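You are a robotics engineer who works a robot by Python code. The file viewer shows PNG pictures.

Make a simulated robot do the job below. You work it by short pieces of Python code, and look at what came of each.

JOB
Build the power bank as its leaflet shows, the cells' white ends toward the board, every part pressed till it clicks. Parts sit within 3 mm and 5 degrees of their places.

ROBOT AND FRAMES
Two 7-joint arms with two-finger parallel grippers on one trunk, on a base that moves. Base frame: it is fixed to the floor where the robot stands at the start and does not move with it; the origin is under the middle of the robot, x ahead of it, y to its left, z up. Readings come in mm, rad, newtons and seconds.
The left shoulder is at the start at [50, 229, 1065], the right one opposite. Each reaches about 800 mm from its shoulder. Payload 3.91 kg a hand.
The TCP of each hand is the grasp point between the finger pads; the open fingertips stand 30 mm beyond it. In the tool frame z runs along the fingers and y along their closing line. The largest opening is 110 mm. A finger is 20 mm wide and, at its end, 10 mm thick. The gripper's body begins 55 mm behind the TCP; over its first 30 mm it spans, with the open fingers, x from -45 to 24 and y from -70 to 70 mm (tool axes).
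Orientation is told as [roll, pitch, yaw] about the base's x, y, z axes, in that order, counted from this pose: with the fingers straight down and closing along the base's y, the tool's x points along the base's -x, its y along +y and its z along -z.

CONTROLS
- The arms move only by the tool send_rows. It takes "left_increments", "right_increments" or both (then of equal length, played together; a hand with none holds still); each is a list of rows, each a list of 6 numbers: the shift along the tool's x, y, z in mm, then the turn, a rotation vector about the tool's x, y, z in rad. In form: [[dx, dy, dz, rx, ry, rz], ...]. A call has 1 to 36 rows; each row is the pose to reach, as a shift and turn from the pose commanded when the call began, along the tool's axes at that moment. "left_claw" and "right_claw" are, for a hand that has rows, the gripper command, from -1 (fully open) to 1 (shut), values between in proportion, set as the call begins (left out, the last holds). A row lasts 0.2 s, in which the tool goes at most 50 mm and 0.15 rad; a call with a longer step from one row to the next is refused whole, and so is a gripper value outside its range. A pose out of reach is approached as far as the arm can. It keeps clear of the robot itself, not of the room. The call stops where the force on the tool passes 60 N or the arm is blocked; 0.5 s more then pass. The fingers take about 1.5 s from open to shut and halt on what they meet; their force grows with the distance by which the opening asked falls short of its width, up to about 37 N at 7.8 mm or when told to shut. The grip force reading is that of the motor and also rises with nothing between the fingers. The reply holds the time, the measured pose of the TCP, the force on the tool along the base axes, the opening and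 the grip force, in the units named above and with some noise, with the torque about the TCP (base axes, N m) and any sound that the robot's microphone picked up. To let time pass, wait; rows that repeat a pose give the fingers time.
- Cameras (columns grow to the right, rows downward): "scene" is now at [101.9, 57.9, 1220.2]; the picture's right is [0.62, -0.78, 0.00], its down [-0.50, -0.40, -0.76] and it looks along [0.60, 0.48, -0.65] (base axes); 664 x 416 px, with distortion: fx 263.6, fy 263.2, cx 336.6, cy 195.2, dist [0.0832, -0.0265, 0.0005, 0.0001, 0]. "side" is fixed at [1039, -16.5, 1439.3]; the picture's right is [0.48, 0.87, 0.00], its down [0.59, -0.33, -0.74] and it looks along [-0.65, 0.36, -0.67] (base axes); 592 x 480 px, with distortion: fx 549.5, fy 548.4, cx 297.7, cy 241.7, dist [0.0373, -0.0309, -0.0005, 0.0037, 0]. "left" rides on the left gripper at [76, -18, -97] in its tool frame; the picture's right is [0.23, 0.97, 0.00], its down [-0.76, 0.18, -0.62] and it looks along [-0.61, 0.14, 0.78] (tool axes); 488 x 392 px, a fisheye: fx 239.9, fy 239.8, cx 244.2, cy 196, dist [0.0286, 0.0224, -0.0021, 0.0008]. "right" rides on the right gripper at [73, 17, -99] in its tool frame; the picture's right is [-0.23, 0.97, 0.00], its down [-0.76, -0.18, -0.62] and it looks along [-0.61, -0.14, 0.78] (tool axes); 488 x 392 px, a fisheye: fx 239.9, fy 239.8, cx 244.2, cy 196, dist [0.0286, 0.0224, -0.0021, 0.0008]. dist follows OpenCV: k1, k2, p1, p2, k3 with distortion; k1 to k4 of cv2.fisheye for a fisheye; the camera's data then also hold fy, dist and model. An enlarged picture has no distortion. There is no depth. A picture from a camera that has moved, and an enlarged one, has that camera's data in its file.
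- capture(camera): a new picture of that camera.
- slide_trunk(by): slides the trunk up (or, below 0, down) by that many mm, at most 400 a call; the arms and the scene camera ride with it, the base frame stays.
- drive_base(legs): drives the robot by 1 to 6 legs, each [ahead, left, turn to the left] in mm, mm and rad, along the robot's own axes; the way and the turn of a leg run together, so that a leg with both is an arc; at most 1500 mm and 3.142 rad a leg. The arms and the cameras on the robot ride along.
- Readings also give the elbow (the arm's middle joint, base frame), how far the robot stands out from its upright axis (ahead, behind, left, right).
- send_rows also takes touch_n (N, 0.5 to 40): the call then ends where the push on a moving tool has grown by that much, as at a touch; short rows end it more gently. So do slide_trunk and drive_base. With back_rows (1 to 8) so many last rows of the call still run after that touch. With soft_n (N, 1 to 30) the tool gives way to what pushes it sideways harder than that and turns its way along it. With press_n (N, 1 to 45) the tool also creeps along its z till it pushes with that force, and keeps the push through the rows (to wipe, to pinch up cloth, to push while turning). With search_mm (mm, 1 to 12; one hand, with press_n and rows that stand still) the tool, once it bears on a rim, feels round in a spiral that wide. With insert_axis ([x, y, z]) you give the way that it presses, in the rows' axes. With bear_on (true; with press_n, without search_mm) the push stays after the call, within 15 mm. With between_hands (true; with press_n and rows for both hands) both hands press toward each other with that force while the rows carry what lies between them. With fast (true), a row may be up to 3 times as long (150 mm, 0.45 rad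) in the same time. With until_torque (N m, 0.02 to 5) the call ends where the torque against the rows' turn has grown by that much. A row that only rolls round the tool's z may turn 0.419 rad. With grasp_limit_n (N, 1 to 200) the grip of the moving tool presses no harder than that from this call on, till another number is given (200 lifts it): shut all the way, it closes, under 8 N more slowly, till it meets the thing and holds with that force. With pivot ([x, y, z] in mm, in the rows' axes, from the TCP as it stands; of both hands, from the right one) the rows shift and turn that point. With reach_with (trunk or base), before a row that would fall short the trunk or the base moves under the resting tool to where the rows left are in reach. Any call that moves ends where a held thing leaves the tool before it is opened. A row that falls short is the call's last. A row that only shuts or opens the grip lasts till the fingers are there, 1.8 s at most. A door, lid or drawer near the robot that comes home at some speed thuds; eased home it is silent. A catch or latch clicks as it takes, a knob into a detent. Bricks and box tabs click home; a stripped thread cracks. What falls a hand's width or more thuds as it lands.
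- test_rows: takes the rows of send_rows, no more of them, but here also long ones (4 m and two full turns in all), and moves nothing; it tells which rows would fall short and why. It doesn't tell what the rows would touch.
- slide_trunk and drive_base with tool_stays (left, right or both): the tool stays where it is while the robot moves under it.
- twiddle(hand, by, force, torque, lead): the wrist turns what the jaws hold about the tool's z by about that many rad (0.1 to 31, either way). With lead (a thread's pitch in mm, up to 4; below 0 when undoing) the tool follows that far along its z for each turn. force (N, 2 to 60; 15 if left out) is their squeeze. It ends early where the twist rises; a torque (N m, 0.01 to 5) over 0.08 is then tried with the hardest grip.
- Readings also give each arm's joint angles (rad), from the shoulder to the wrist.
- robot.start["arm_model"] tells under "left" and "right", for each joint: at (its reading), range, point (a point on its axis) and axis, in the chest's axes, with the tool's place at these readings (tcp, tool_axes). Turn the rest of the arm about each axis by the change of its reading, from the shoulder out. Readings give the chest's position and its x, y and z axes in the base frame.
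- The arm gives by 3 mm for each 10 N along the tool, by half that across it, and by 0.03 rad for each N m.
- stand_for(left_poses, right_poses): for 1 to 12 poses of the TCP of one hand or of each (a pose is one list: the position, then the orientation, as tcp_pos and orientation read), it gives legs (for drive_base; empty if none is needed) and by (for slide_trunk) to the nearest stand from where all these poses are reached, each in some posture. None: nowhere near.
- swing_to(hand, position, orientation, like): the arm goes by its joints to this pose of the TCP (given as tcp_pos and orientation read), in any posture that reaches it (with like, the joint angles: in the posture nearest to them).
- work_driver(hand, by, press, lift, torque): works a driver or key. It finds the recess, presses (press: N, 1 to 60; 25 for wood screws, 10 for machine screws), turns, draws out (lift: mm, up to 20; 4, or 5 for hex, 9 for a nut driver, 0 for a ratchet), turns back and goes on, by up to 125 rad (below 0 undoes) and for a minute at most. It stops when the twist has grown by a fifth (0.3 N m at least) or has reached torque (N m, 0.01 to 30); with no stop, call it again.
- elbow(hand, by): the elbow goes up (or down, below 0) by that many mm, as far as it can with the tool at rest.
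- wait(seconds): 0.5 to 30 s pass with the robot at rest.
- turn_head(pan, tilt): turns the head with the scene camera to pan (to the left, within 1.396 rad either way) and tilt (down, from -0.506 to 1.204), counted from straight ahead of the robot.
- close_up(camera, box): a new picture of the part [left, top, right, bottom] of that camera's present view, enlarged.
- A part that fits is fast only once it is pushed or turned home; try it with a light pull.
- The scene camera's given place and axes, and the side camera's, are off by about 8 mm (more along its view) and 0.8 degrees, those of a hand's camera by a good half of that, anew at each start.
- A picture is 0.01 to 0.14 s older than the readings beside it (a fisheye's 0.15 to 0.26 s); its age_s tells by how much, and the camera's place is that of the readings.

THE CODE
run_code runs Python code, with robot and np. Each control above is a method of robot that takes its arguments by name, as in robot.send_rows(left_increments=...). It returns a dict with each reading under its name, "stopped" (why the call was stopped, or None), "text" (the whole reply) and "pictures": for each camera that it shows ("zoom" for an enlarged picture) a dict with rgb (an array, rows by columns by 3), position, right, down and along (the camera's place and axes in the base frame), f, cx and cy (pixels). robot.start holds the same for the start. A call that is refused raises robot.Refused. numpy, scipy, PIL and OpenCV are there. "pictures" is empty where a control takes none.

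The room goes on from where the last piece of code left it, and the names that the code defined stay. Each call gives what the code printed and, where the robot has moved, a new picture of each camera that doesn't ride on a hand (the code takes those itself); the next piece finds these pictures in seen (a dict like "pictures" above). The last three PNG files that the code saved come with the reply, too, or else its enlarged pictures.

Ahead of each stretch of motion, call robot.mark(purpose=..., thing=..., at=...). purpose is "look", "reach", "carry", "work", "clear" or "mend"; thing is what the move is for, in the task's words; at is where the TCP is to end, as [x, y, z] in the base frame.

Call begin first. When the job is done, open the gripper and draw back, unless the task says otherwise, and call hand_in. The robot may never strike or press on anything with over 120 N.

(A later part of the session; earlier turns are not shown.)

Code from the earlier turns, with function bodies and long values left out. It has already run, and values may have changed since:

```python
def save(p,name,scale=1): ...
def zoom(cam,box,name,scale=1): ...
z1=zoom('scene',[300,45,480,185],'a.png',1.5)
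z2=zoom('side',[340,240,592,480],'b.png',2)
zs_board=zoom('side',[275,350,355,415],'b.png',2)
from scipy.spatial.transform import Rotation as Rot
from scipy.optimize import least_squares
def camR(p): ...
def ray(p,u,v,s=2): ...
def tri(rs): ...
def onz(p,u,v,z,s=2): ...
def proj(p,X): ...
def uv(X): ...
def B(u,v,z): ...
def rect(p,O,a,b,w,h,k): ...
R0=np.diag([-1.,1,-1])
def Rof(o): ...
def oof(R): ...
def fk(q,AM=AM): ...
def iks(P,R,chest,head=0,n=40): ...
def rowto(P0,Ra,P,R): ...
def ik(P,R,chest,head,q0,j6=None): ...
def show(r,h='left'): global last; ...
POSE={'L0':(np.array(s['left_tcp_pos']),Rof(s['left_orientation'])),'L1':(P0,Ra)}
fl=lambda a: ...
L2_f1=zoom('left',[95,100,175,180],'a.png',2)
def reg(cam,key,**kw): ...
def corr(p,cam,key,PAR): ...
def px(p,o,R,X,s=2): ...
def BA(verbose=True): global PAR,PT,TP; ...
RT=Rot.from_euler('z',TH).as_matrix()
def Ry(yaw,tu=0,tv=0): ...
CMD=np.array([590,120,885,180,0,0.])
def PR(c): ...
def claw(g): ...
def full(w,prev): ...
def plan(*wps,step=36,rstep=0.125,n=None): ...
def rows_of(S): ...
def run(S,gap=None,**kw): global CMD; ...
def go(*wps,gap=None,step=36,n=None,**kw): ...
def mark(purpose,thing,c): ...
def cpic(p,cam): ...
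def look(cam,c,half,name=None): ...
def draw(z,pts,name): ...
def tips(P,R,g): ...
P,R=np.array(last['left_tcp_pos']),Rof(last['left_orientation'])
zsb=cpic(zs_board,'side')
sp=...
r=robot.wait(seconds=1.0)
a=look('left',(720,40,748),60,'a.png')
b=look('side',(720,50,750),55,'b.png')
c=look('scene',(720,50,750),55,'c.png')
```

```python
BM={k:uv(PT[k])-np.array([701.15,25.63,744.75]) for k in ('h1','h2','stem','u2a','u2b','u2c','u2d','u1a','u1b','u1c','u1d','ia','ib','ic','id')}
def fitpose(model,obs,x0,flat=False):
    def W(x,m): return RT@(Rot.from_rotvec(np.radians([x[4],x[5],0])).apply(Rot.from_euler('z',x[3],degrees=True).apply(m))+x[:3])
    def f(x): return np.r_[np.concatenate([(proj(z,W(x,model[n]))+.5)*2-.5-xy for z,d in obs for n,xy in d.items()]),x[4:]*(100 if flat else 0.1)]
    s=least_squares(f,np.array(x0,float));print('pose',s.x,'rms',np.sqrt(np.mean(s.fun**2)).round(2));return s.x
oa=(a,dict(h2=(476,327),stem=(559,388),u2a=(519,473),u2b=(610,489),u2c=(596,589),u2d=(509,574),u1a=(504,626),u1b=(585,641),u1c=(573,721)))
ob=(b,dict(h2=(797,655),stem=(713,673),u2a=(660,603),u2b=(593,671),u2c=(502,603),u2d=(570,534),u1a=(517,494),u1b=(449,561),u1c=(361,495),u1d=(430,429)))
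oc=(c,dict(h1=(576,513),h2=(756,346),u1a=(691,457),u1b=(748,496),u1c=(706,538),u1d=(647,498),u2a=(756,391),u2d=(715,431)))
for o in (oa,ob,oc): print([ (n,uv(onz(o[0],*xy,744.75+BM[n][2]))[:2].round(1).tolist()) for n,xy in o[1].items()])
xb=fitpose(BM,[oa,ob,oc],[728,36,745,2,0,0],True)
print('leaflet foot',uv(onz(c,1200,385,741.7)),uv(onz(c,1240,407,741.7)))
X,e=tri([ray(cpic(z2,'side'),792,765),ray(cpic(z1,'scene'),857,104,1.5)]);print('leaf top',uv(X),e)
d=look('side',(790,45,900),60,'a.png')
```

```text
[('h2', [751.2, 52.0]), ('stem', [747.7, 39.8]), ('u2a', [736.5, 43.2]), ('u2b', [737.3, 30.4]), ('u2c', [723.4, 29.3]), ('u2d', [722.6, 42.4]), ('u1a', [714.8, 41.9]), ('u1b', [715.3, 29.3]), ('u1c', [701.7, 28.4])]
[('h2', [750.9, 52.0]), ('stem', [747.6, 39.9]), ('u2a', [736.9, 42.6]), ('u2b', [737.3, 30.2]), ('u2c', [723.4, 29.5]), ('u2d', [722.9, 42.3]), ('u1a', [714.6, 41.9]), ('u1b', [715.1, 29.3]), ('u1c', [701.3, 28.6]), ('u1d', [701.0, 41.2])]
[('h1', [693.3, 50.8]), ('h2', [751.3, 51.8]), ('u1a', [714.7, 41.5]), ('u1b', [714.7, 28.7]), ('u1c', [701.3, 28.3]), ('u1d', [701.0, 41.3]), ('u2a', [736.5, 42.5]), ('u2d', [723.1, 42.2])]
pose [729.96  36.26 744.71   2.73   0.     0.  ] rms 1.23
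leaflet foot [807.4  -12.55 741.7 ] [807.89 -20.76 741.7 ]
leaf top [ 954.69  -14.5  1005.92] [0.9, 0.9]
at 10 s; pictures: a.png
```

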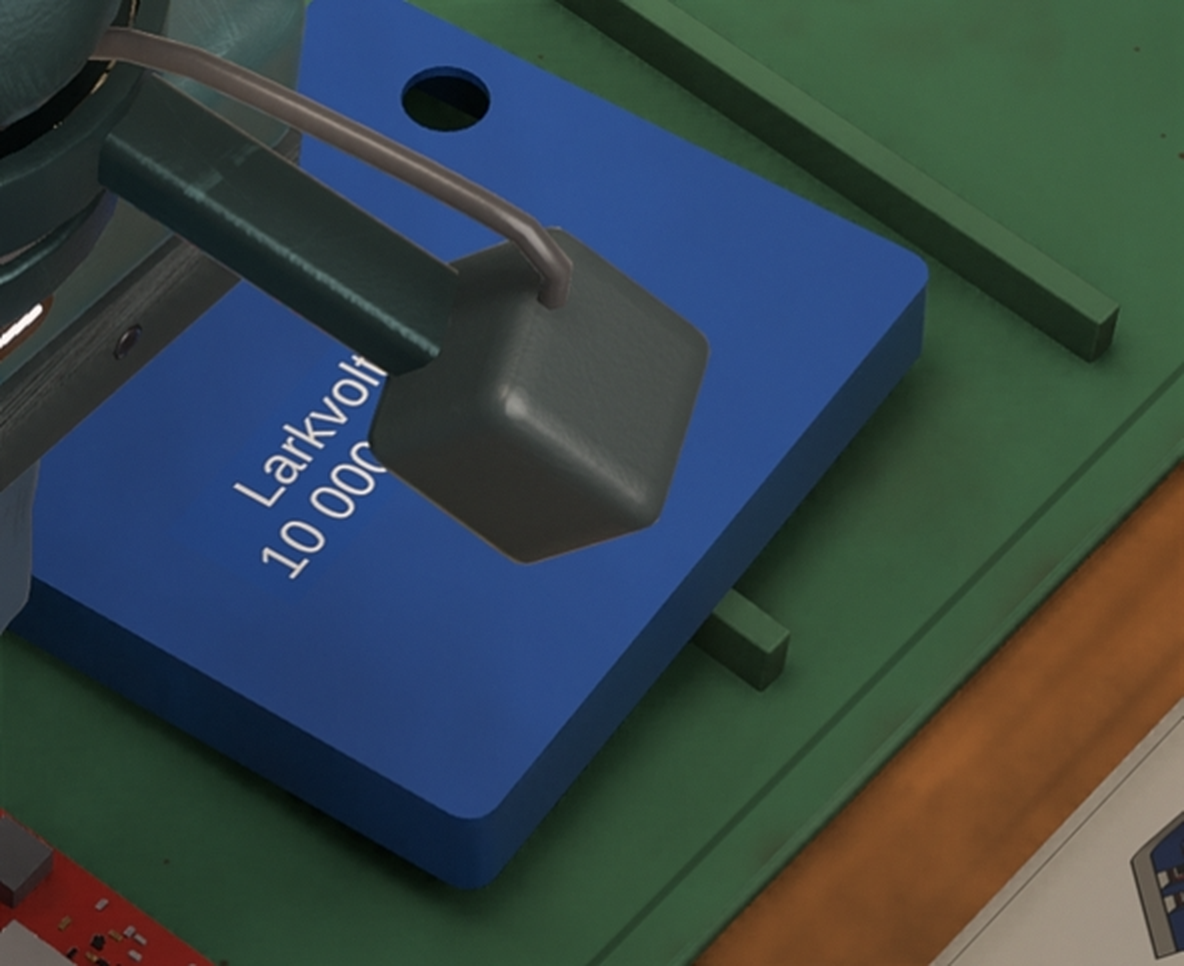

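```python
o,Rc2=corr(L2_f1,'left','L2',PAR);Pt=POSE['L2'][0]+PAR['L2'][:3];Rt=Rot.from_rotvec(PAR['L2'][3:]/1000).as_matrix()@POSE['L2'][1]
Pt=Pt+Rt@(np.mean(list(TP.values()),0)-[0,0,30])
CAMT=Rt.T@(o-Pt);CAMR=Rt.T@Rc2;print(CAMT)
def toolof(z):
    R=camR(z)@CAMR.T;return np.array(z['position'])-R@CAMT,R
def cof(P,R):
    M=RT.T@R@R0.T;n=M[:,2];ax=np.cross([0,0,1],n);ax=ax/ (np.linalg.norm(ax)+1e-12)*np.arccos(np.clip(n[2],-1,1))
    Y=Rot.from_rotvec(-ax).as_matrix()@M
    return np.r_[uv(P),np.degrees(np.arctan2(Y[1,0],Y[0,0]))%360,np.degrees(ax[:2])]
def pnp(z,obs):
    P=toolof(z)[0] if z['cam']=='left' else z['position']
    def mk(e):
        Q=Rot.from_rotvec(e[3:]/1000).as_matrix();R=Q@camR(z);q=dict(z);q.update(position=P+Q@(z['position']-P)+e[:3],right=R[:,0],down=R[:,1],along=R[:,2]);return q
    def f(e):
        q=mk(e);return np.r_[np.concatenate([(proj(q,PT[X] if isinstance(X,str) else X)+.5)*2-.5-xy for X,xy in obs]),e/[.6,.6,.6,2,2,2]]
    s=least_squares(f,np.zeros(6));print('pnp',s.x,np.sqrt(np.mean(s.fun**2)).round(2));return mk(s.x)
print(cof(*toolof(a)))
a2=pnp(a,[(sp[0],(363,486)),(sp[1],(413,385)),(sp[2],(677,601)),(sp[3],(653,468)),(sp[5],(659,729)),(sp[6],(623,809)),(sp[7],(597,917)),(sp[9],(356,750))])
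now=cof(*toolof(a2));print(now,now-CMD)
err=now-CMD
if np.abs(err[:3]).max()<1.5:
    tgt=np.array([731.5,36.33,776.5,182.73]);tgt[:3]-=0.6*err[:3]
    mark('reach','board',tgt)
    r=go((729,35.5,793,182.5),tgt,step=22)
    a=look('left',(728,38,748),35,'a.png');print(cof(*toolof(a)))
    b=look('side',(728,38,750),45,'b.png')
```

```text
[ 64.93  -9.81 -95.46]
[701.38  26.85 793.43 180.18   0.05   0.32]
pnp [ 0.12 -0.03  0.22  0.14  0.03  1.68] 0.43
[701.49  26.79 793.64 180.27   0.06   0.32] [-1.11  1.19  0.64  0.27  0.06  0.32]
t 11.3 stop None | tcp [732.91  34.25 775.7 ] o [   0.17    0.11 -177.27] F [-0.97 -0.44 -0.4 ] M [0.02, -0.02, -0.03] gap 26.4 0.0
   q [1.08, 0.62, -1.157, 1.529, -1.97, 1.655, 0.716] elbow [484.23 209.81 947.6 ] chest [309.8, -141.1, 1066.0]
   left joints allow a turn about the tool's z of : [3.665, -2.443]
[731.43  38.26 776.03 182.81  -0.11  -0.01]
at 11 s; pictures: scene, side, a.png, b.png
```

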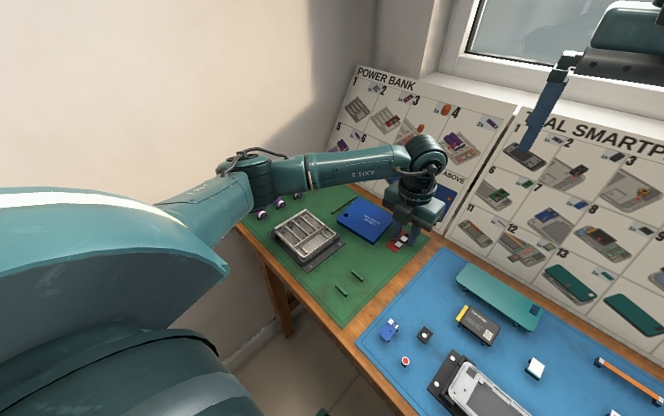

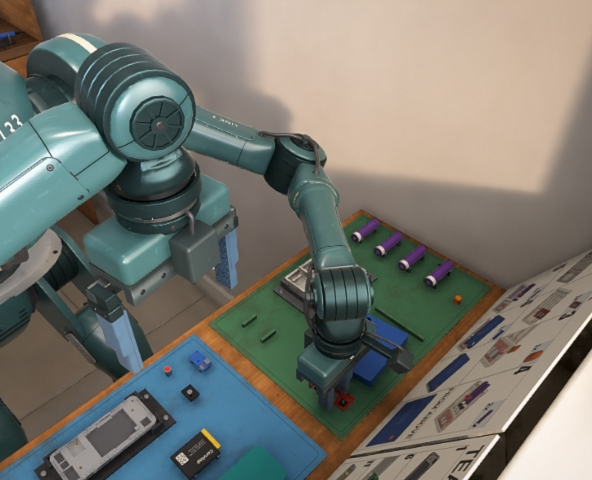

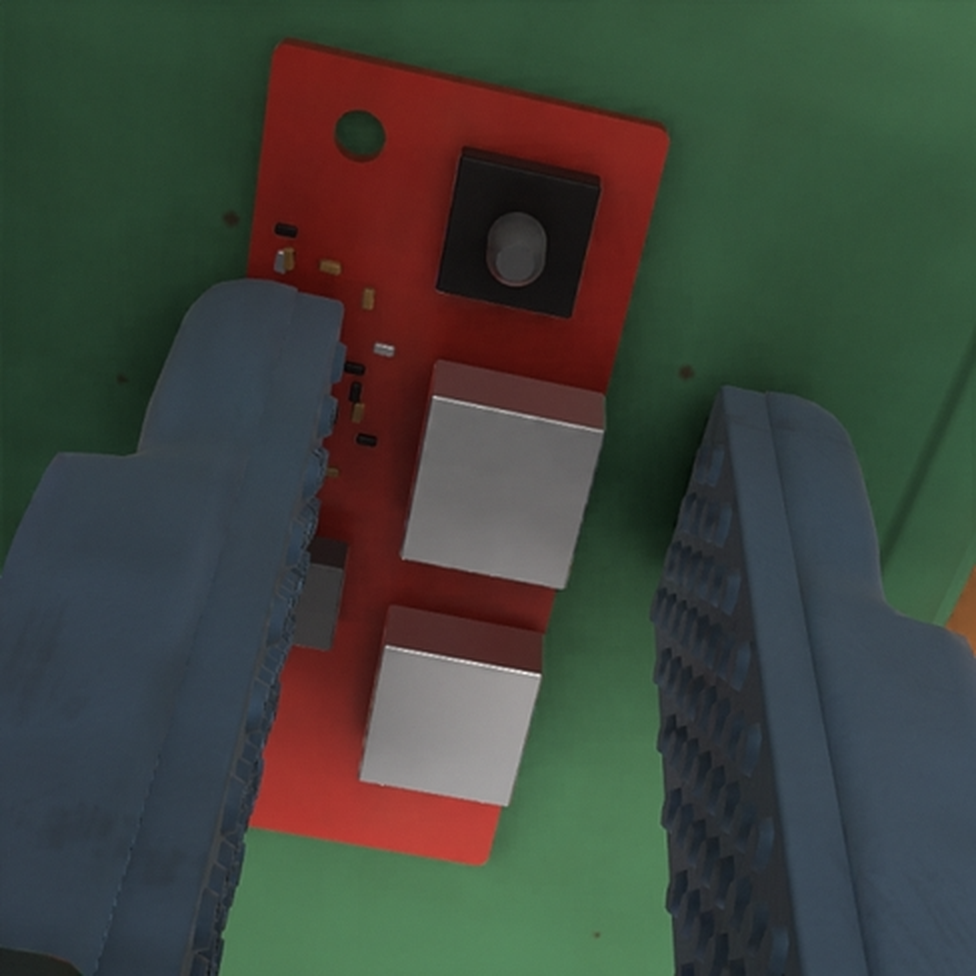

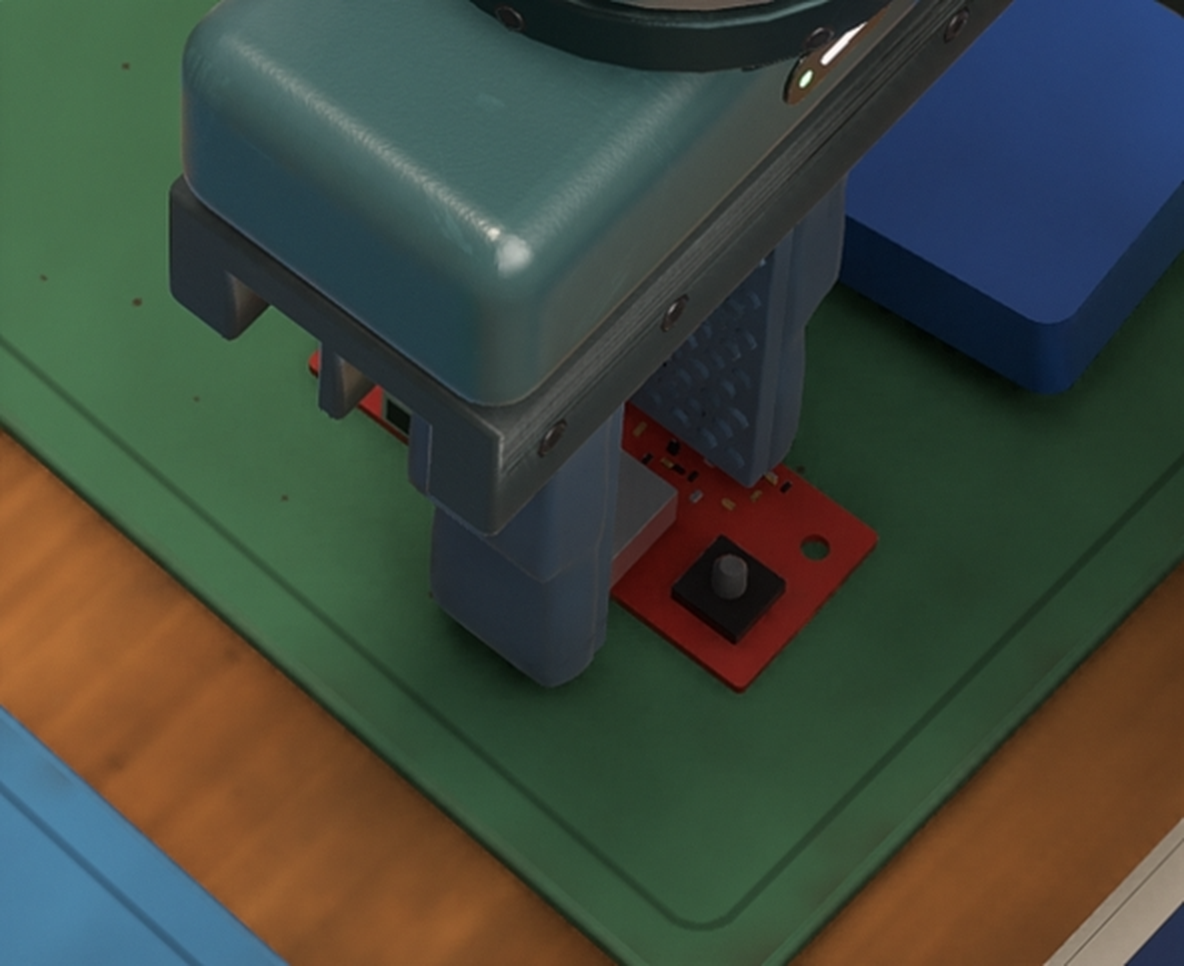

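```python
def W(x,m): return RT@(Rot.from_rotvec(np.radians([x[4],x[5],0])).apply(Rot.from_euler('z',x[3],degrees=True).apply(m))+x[:3])
a2=pnp(a,[(sp[0],(122,379)),(sp[1],(231,218)),(sp[3],(686,373)),(sp[6],(597,935)),(W(xb,BM['h2']),(360,137)),(W(xb,BM['u2a']),(433,396)),(W(xb,BM['u2b']),(604,429)),(W(xb,BM['u2c']),(566,589)),(W(xb,BM['u2d']),(401,557)),(W(xb,BM['u1c']),(508,806)),(W(xb,BM['u1d']),(360,780))][:3]+[(W(xb,BM['h2']),(360,137)),(W(xb,BM['u2a']),(433,396)),(W(xb,BM['u2b']),(604,429)),(W(xb,BM['u2c']),(566,589)),(W(xb,BM['u2d']),(401,557)),(W(xb,BM['u1c']),(508,806)),(W(xb,BM['u1d']),(360,780))])
print(cof(*toolof(a2)),CMD)
print(uv(tri([ray(a2,344,301),ray(b,752,487)])[0]),uv(tri([ray(a2,722,385),ray(b,607,636)])[0]))
print([((proj(a2,X)+.5)*2-.5).round() for X in tips(*toolof(a2),26.4)],[((proj(b,X)+.5)*2-.5).round() for X in tips(*toolof(a2),26.4)])
```

```text
pnp [ 0.33 -2.04  1.9   1.68 -1.86 -2.29] 1.51
[731.17  36.21 777.93 182.68  -0.05  -0.14] [732.16  35.61 776.11 182.73   0.     0.  ]
[741.69  50.55 749.78] [742.81  23.12 750.04]
[array([308., 539.]), array([653., 607.]), array([347., 302.]), array([720., 383.])] [array([614., 393.]), array([469., 541.]), array([741., 487.]), array([596., 639.])]
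at 11 s; pictures: none, as the robot has not moved
```

```python
c=look('scene',(728,38,750),45);draw(c,tips(*PR(CMD),26.4)+sp,'a.png')
draw(b,tips(*PR(CMD),26.4)+sp,'b.png');print(a['age_s'],b['age_s'],c['age_s'])
```

```text
0.182 0.053 0.03
at 11 s; pictures: a.png, b.png
```

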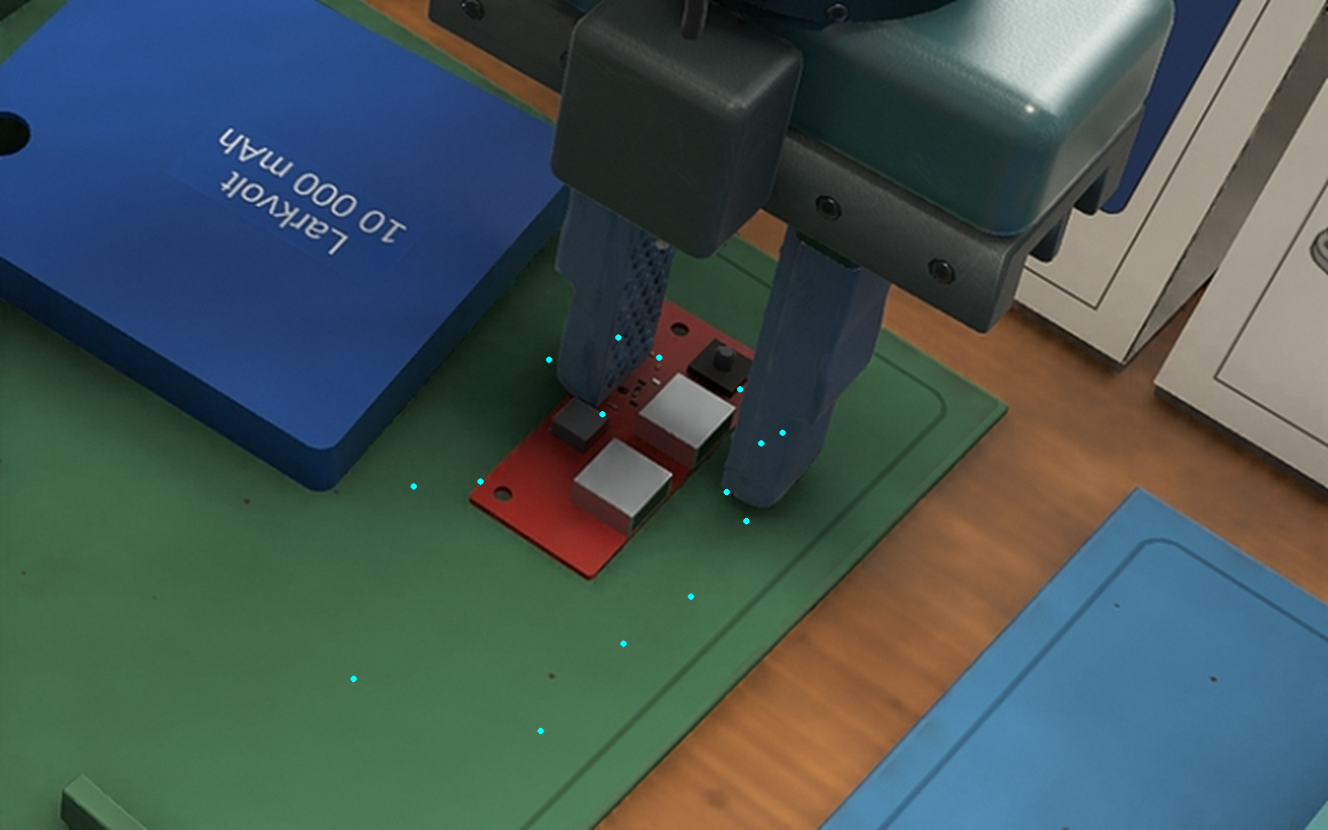

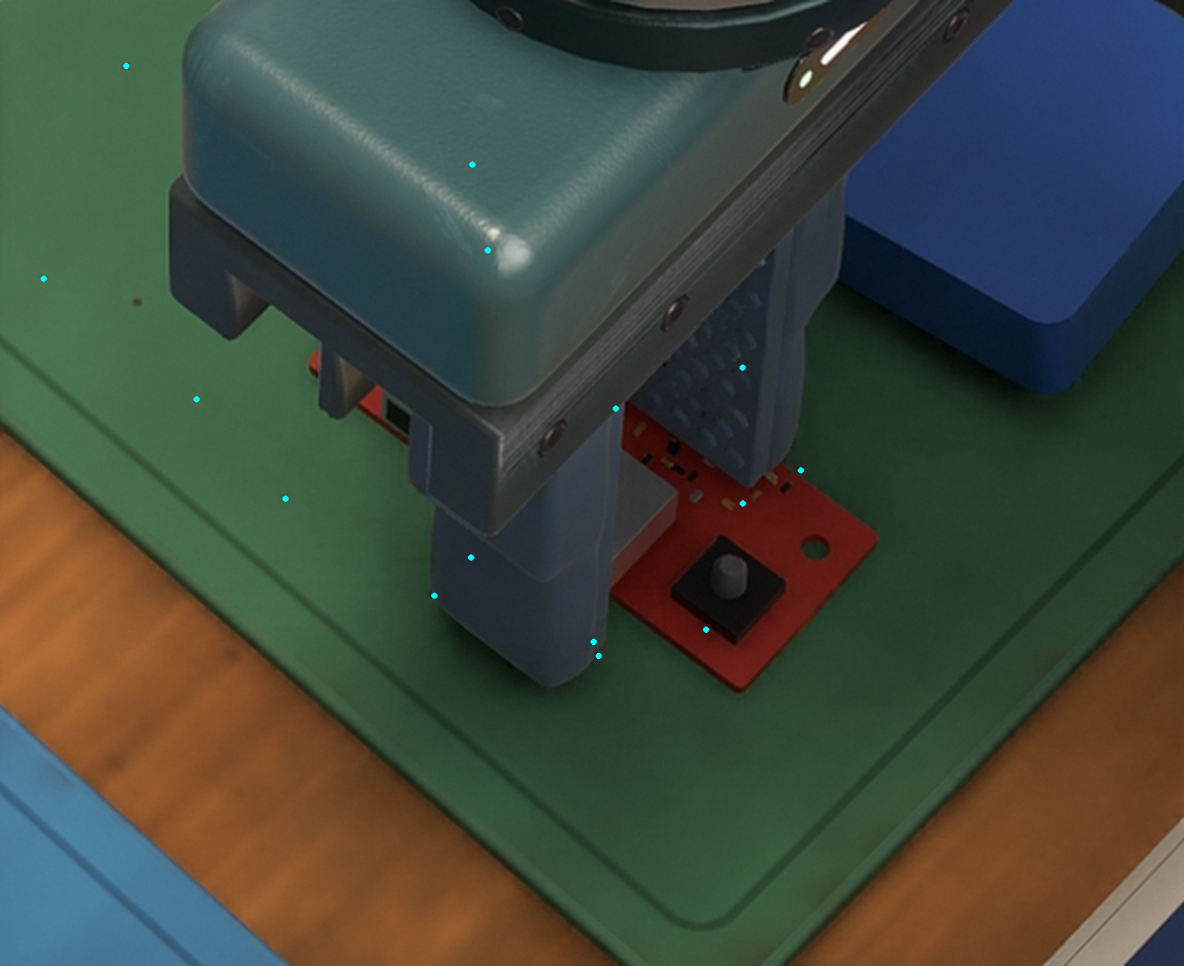

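```python
t=CMD+[-0.4,-0.2,-1.4,0,0,0]
mark('reach','board',t)
r=run([t]*6,gap=0,grasp_limit_n=30)
a=look('left',(728,38,748),35,'a.png');print(cof(*toolof(a)))
b=look('side',(728,38,750),45);draw(b,tips(*PR(CMD),last['left_finger_gap']),'b.png')
c=look('scene',(728,38,750),45);draw(c,tips(*PR(CMD),last['left_finger_gap']),'c.png')
```

```text
t 12.5 stop None | tcp [732.22  36.86 776.6 ] o [   0.17    0.11 -177.27] F [0.64 0.75 2.7 ] M [0.0, 0.02, 0.04] gap 11.9 28.9
   q [1.079, 0.62, -1.159, 1.531, -1.972, 1.653, 0.717] elbow [486.34 208.14 945.6 ] chest [309.7, -141.3, 1066.0]
   left_mean force : [-0.3, 0.24, 1.6]
   right_mean force : [0.0, 0.02, -0.01]
   left joints allow a turn about the tool's z of : [3.665, -2.443]
[730.49  35.52 773.94 182.95  -0.05  -0.14]
at 13 s; pictures: scene, side, a.png, b.png, c.png
```

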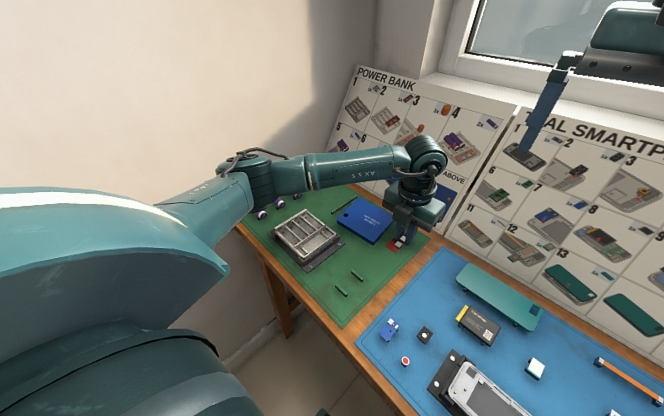

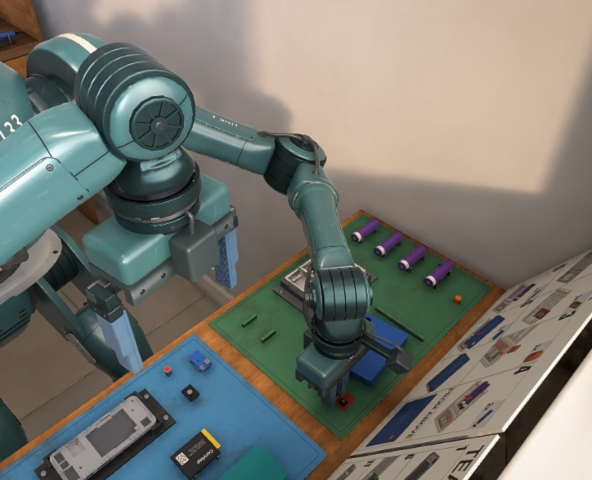

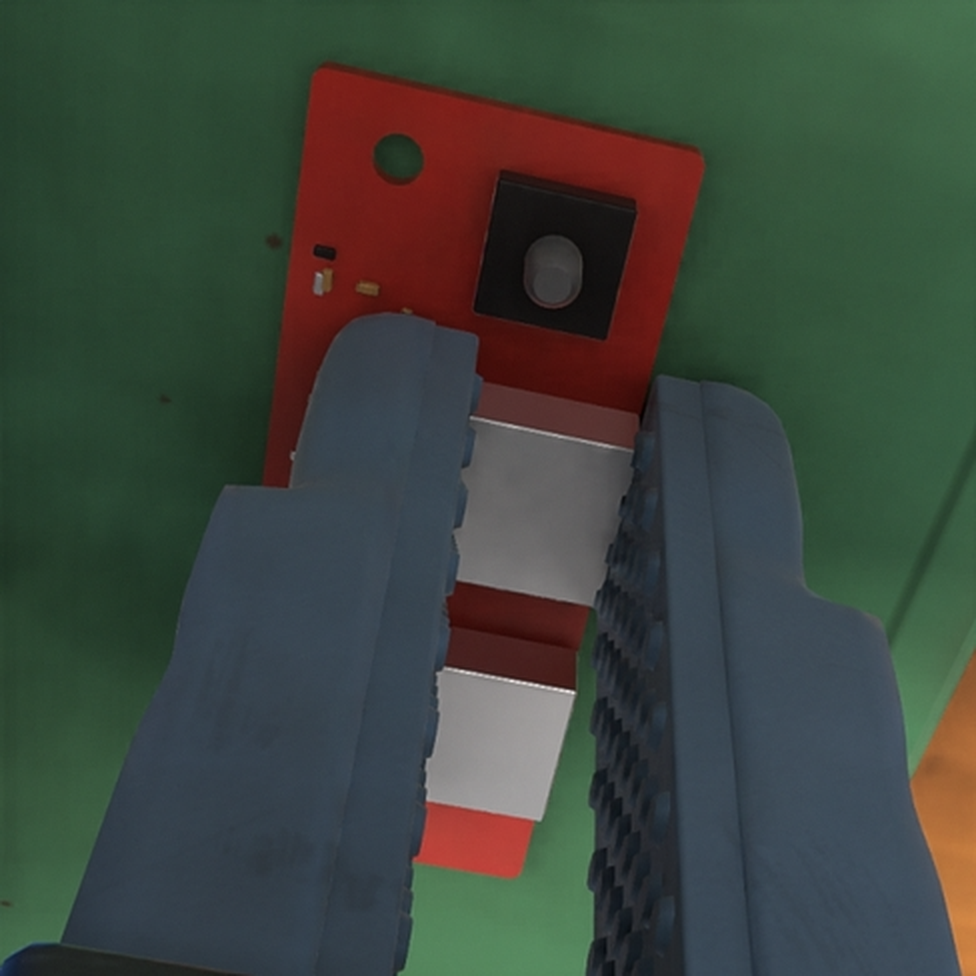

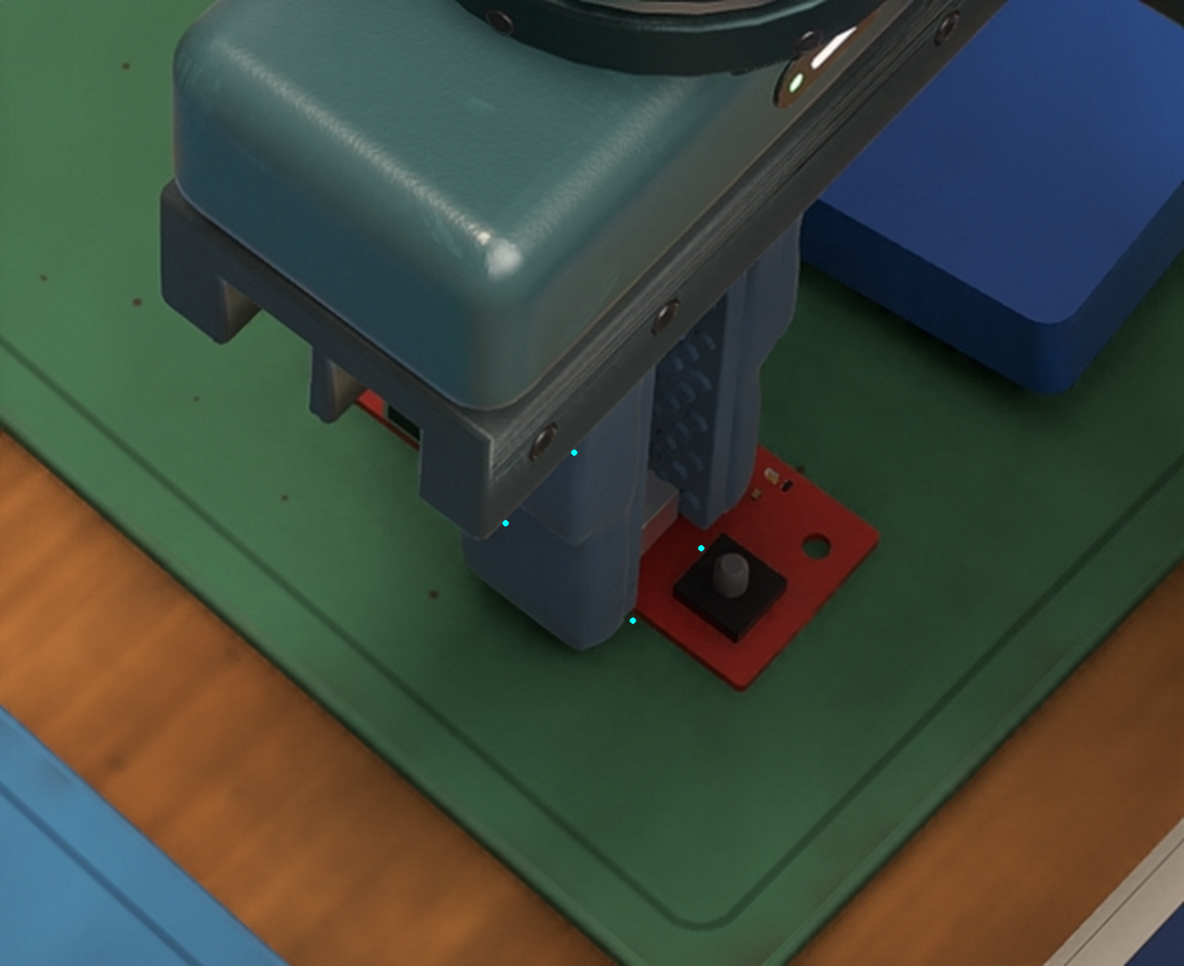

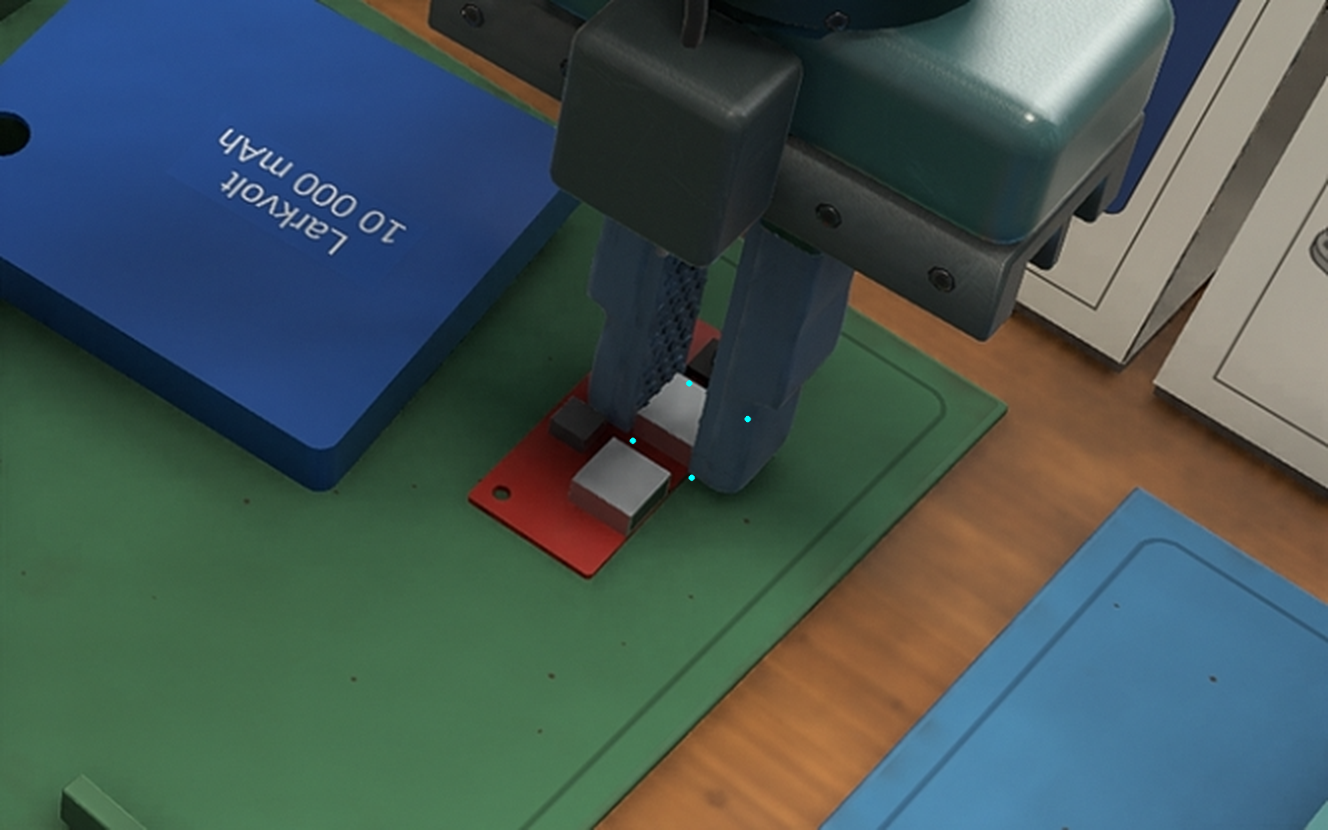

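```python
mark('carry','board',(579.3,149.5,800))
S=plan((731.7,35.5,840),(579.3,149.3,850,180),(579.3,149.3,810));r=run(np.vstack([S,S[-1:]]))
a=look('left',(580,158,775),45);draw(a,[PT[k] for k in ('p1','p2','p3','p4','screwA','screwB','inB','pinB')],'a.png');print(cof(*toolof(a)))
b=look('side',(575,155,775),45,'b.png')
c=look('scene',(575,155,775),45,'c.png')
```

```text
t 14.9 stop None | tcp [579.6  148.71 811.  ] o [   0.      0.   -180.08] F [-0.02  0.63  0.1 ] M [0.0, 0.01, 0.04] gap 11.9 27.8
   q [0.897, 1.265, -1.03, 2.094, -1.789, 1.571, 0.632] elbow [ 324.32  310.79 1003.4 ] chest [309.8, -141.2, 1066.0]
   left joints allow a turn about the tool's z of : [3.665, -2.269]
[577.42 149.91 809.31 180.05   0.01   0.15]
at 15 s; pictures: scene, side, a.png, b.png, c.png
```

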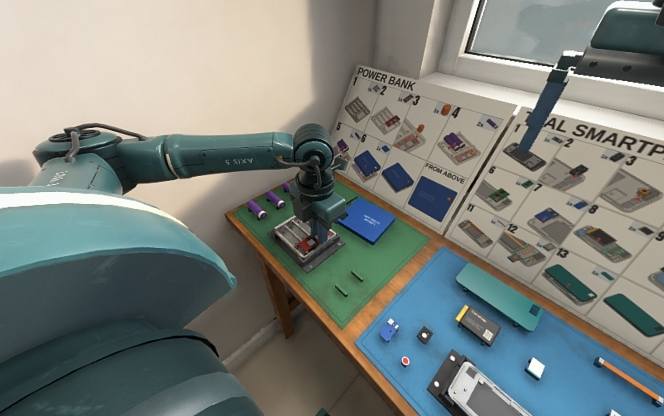

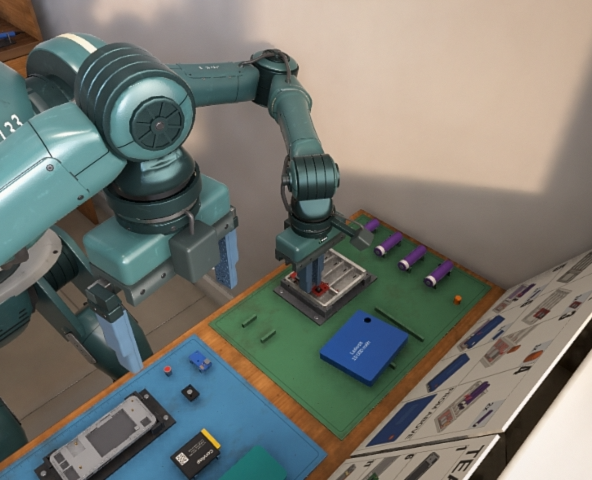

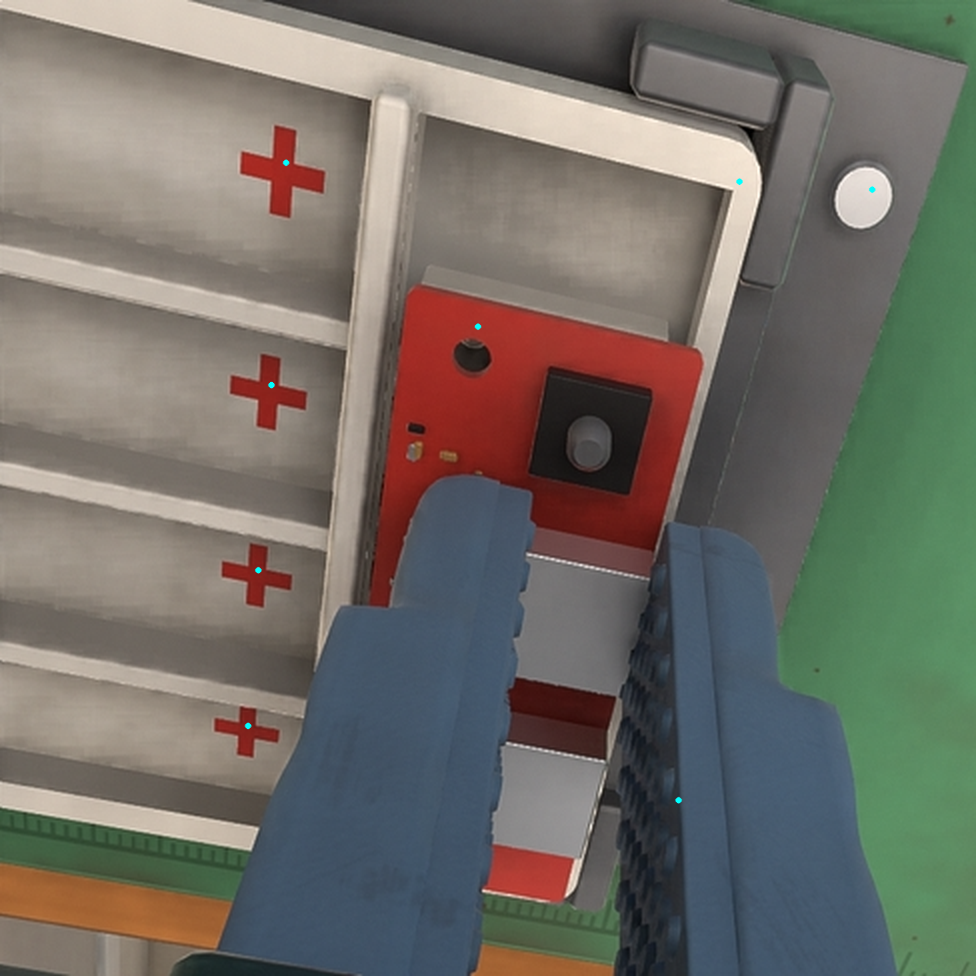

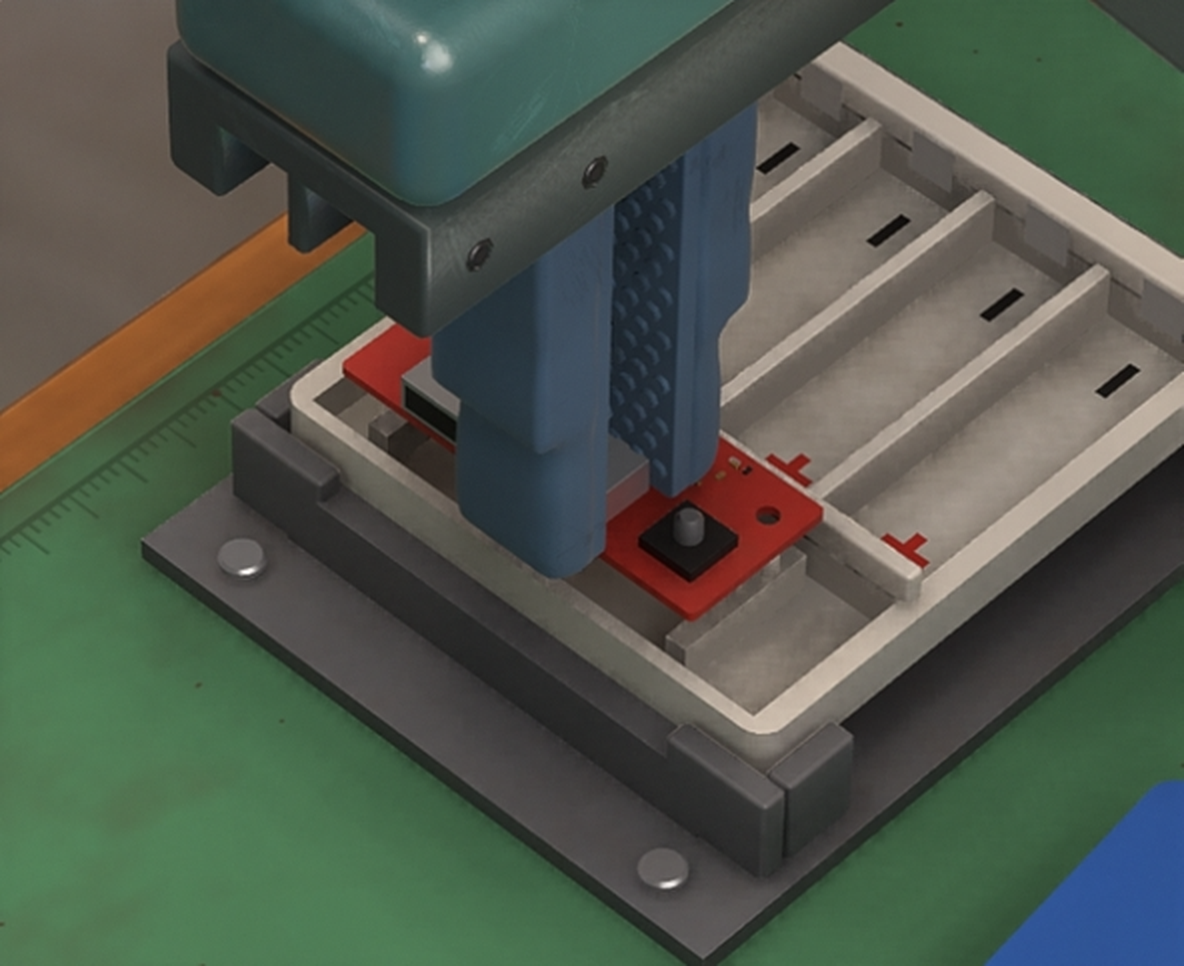

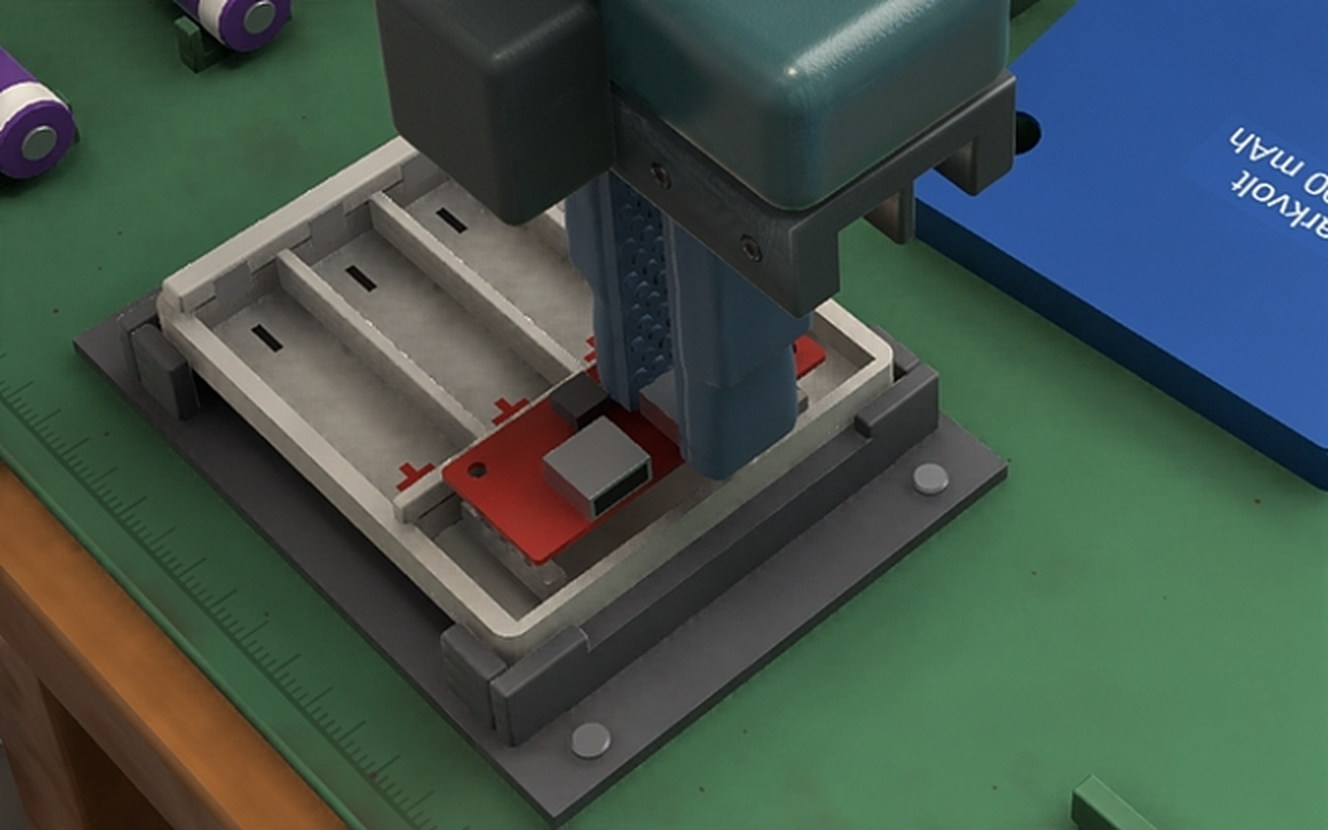

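```python
def pnp(z,obs):
    P=toolof(z)[0] if z['cam']=='left' else z['position']
    def mk(e):
        Q=Rot.from_rotvec(e[3:]/1000).as_matrix();R=Q@camR(z);q=dict(z);q.update(position=P+Q@(z['position']-P)+e[:3],right=R[:,0],down=R[:,1],along=R[:,2]);return q
    def f(e):
        q=mk(e);return np.r_[np.concatenate([(proj(q,PT[X] if isinstance(X,str) else X)+.5)*2-.5-xy for X,xy in obs]),e/[1.3,1.3,1.3,2.5,2.5,2.5]]
    s=least_squares(f,np.zeros(6));print('pnp',s.x,np.sqrt(np.mean(s.fun**2)).round(2));return mk(s.x)
a2=pnp(a,[('p4',(283,172)),('p3',(268,392)),('p2',(256,575)),('p1',(247,731)),('screwB',(863,198)),('inB',(727,191)),('plateB',(967,65))]);print(cof(*toolof(a2)),CMD)
b2=pnp(b,[('m1',(778,158)),('m2',(888,231)),('m3',(1002,305)),('m4',(1118,381)),('screwA',(241,556)),('screwB',(663,868))])
c2=pnp(c,[('m1',(267,339)),('m2',(361,279)),('m3',(451,220)),('screwA',(591,739)),('screwB',(931,477)),('c1',(39,144)),('plateD',(73,343))])
oa=(a2,dict(h2=(472,358),stem=(589,449),u1b=(606,759)))
ob=(b2,dict(h2=(769,515),stem=(688,517),u1c=(402,377)))
oc=(c2,dict(h1=(478,470),u1a=(604,416),u1b=(653,458),u1c=(592,502),u1d=(542,460)))
xb2=fitpose(BM,[oa,ob,oc],[577,150,780,0,0,0])
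for h,p in (('h1','pinA'),('h2','pinB')): print(uv(W(xb2,BM[h])),uv(PT[p]))
print(uv(tri([ray(a2,472,358),ray(b2,769,515)])[0]))
```

```text
pnp [ 1.24 -0.16  1.02  2.24 -1.65 -2.56] 0.9
[578.57 149.41 810.34 179.9    0.11   0.03] [579.3 149.3 810.  180.    0.    0. ]
pnp [-0.4  -0.23 -0.15  0.19 -0.12 -0.56] 0.32
pnp [ 0.17  0.38 -0.38  0.44  1.25 -1.13] 0.32
pose [577.46 149.56 778.99  -0.16   0.8    0.27] rms 1.27
[541.66 166.09 779.25] [541.81 166.53 772.58]
[599.39 164.06 779.19] [599.45 164.67 773.  ]
[599.57 163.98 779.76]
at 15 s; pictures: none, as the robot has not moved
```

```python
mark('carry','board',(579.4,149.85,799))
S=np.array([[579.35,149.85,z,180.12,0,0] for z in (808,805.5,803.5,802,800.8,799.8,799,798.2)])
r=run(S,touch_n=5);print(r['text'])
a=look('left',(580,158,772),45,'a.png')
b=look('side',(575,155,775),45,'b.png')
c=look('scene',(575,155,775),45,'c.png')
```

```text
t 16.7 stop None | tcp [579.57 149.66 800.7 ] o [   0.      0.11 -180.02] F [-1.19  0.56  4.7 ] M [-0.03, 0.03, 0.01] gap 11.9 27.7
   q [0.878, 1.262, -1.04, 2.084, -1.808, 1.546, 0.628] elbow [ 324.66  308.39 1000.6 ] chest [309.7, -141.5, 1066.0]
   left joints allow a turn about the tool's z of : [3.665, -2.269]
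   heard : snap
clock: 16.7
left_tcp_pos: [513.2, 308.1, 800.7]
left_orientation: [0.0, 0.002, -2.854]
left_force: [-1.3, 0.2, 4.7]
left_moment: [-0.03, 0.03, 0.01]
left_finger_gap: 11.9
left_finger_force: 27.7
left_joint angles: [0.878, 1.262, -1.04, 2.084, -1.808, 1.546, 0.628]
left_elbow: [223.7, 387.9, 1000.6]
right_tcp_pos: [716.6, 49.5, 1083.4]
right_orientation: [0.0, 0.0, 0.431]
right_force: [0.0, 1.0, 0.5]
right_moment: [0.02, -0.01, 0.0]
right_finger_gap: 109.9
right_finger_force: 0.1
right_joint angles: [1.859, 0.138, -1.276, 1.318, -1.36, 1.957, -1.878]
right_elbow: [730.8, -226.5, 1159.4]
left joints allow a turn about the tool's z of: [3.665, -2.269]
trunk travel left (down, up): [-285.0, 218.0]
robot x, y, heading: [312.3, -141.0, 0.43]
stands out: [492.0, 295.0, 587.0, 320.0]
chest position: [309.7, -141.5, 1066.0]
chest axes: [[0.9093, 0.4161, 0.0004], [-0.4161, 0.9093, 0.0003], [-0.0002, -0.0004, 1.0]]
head pan, tilt: [0.674, 0.702]
heard: snap
at 17 s; pictures: scene, side, a.png, b.png, c.png
```

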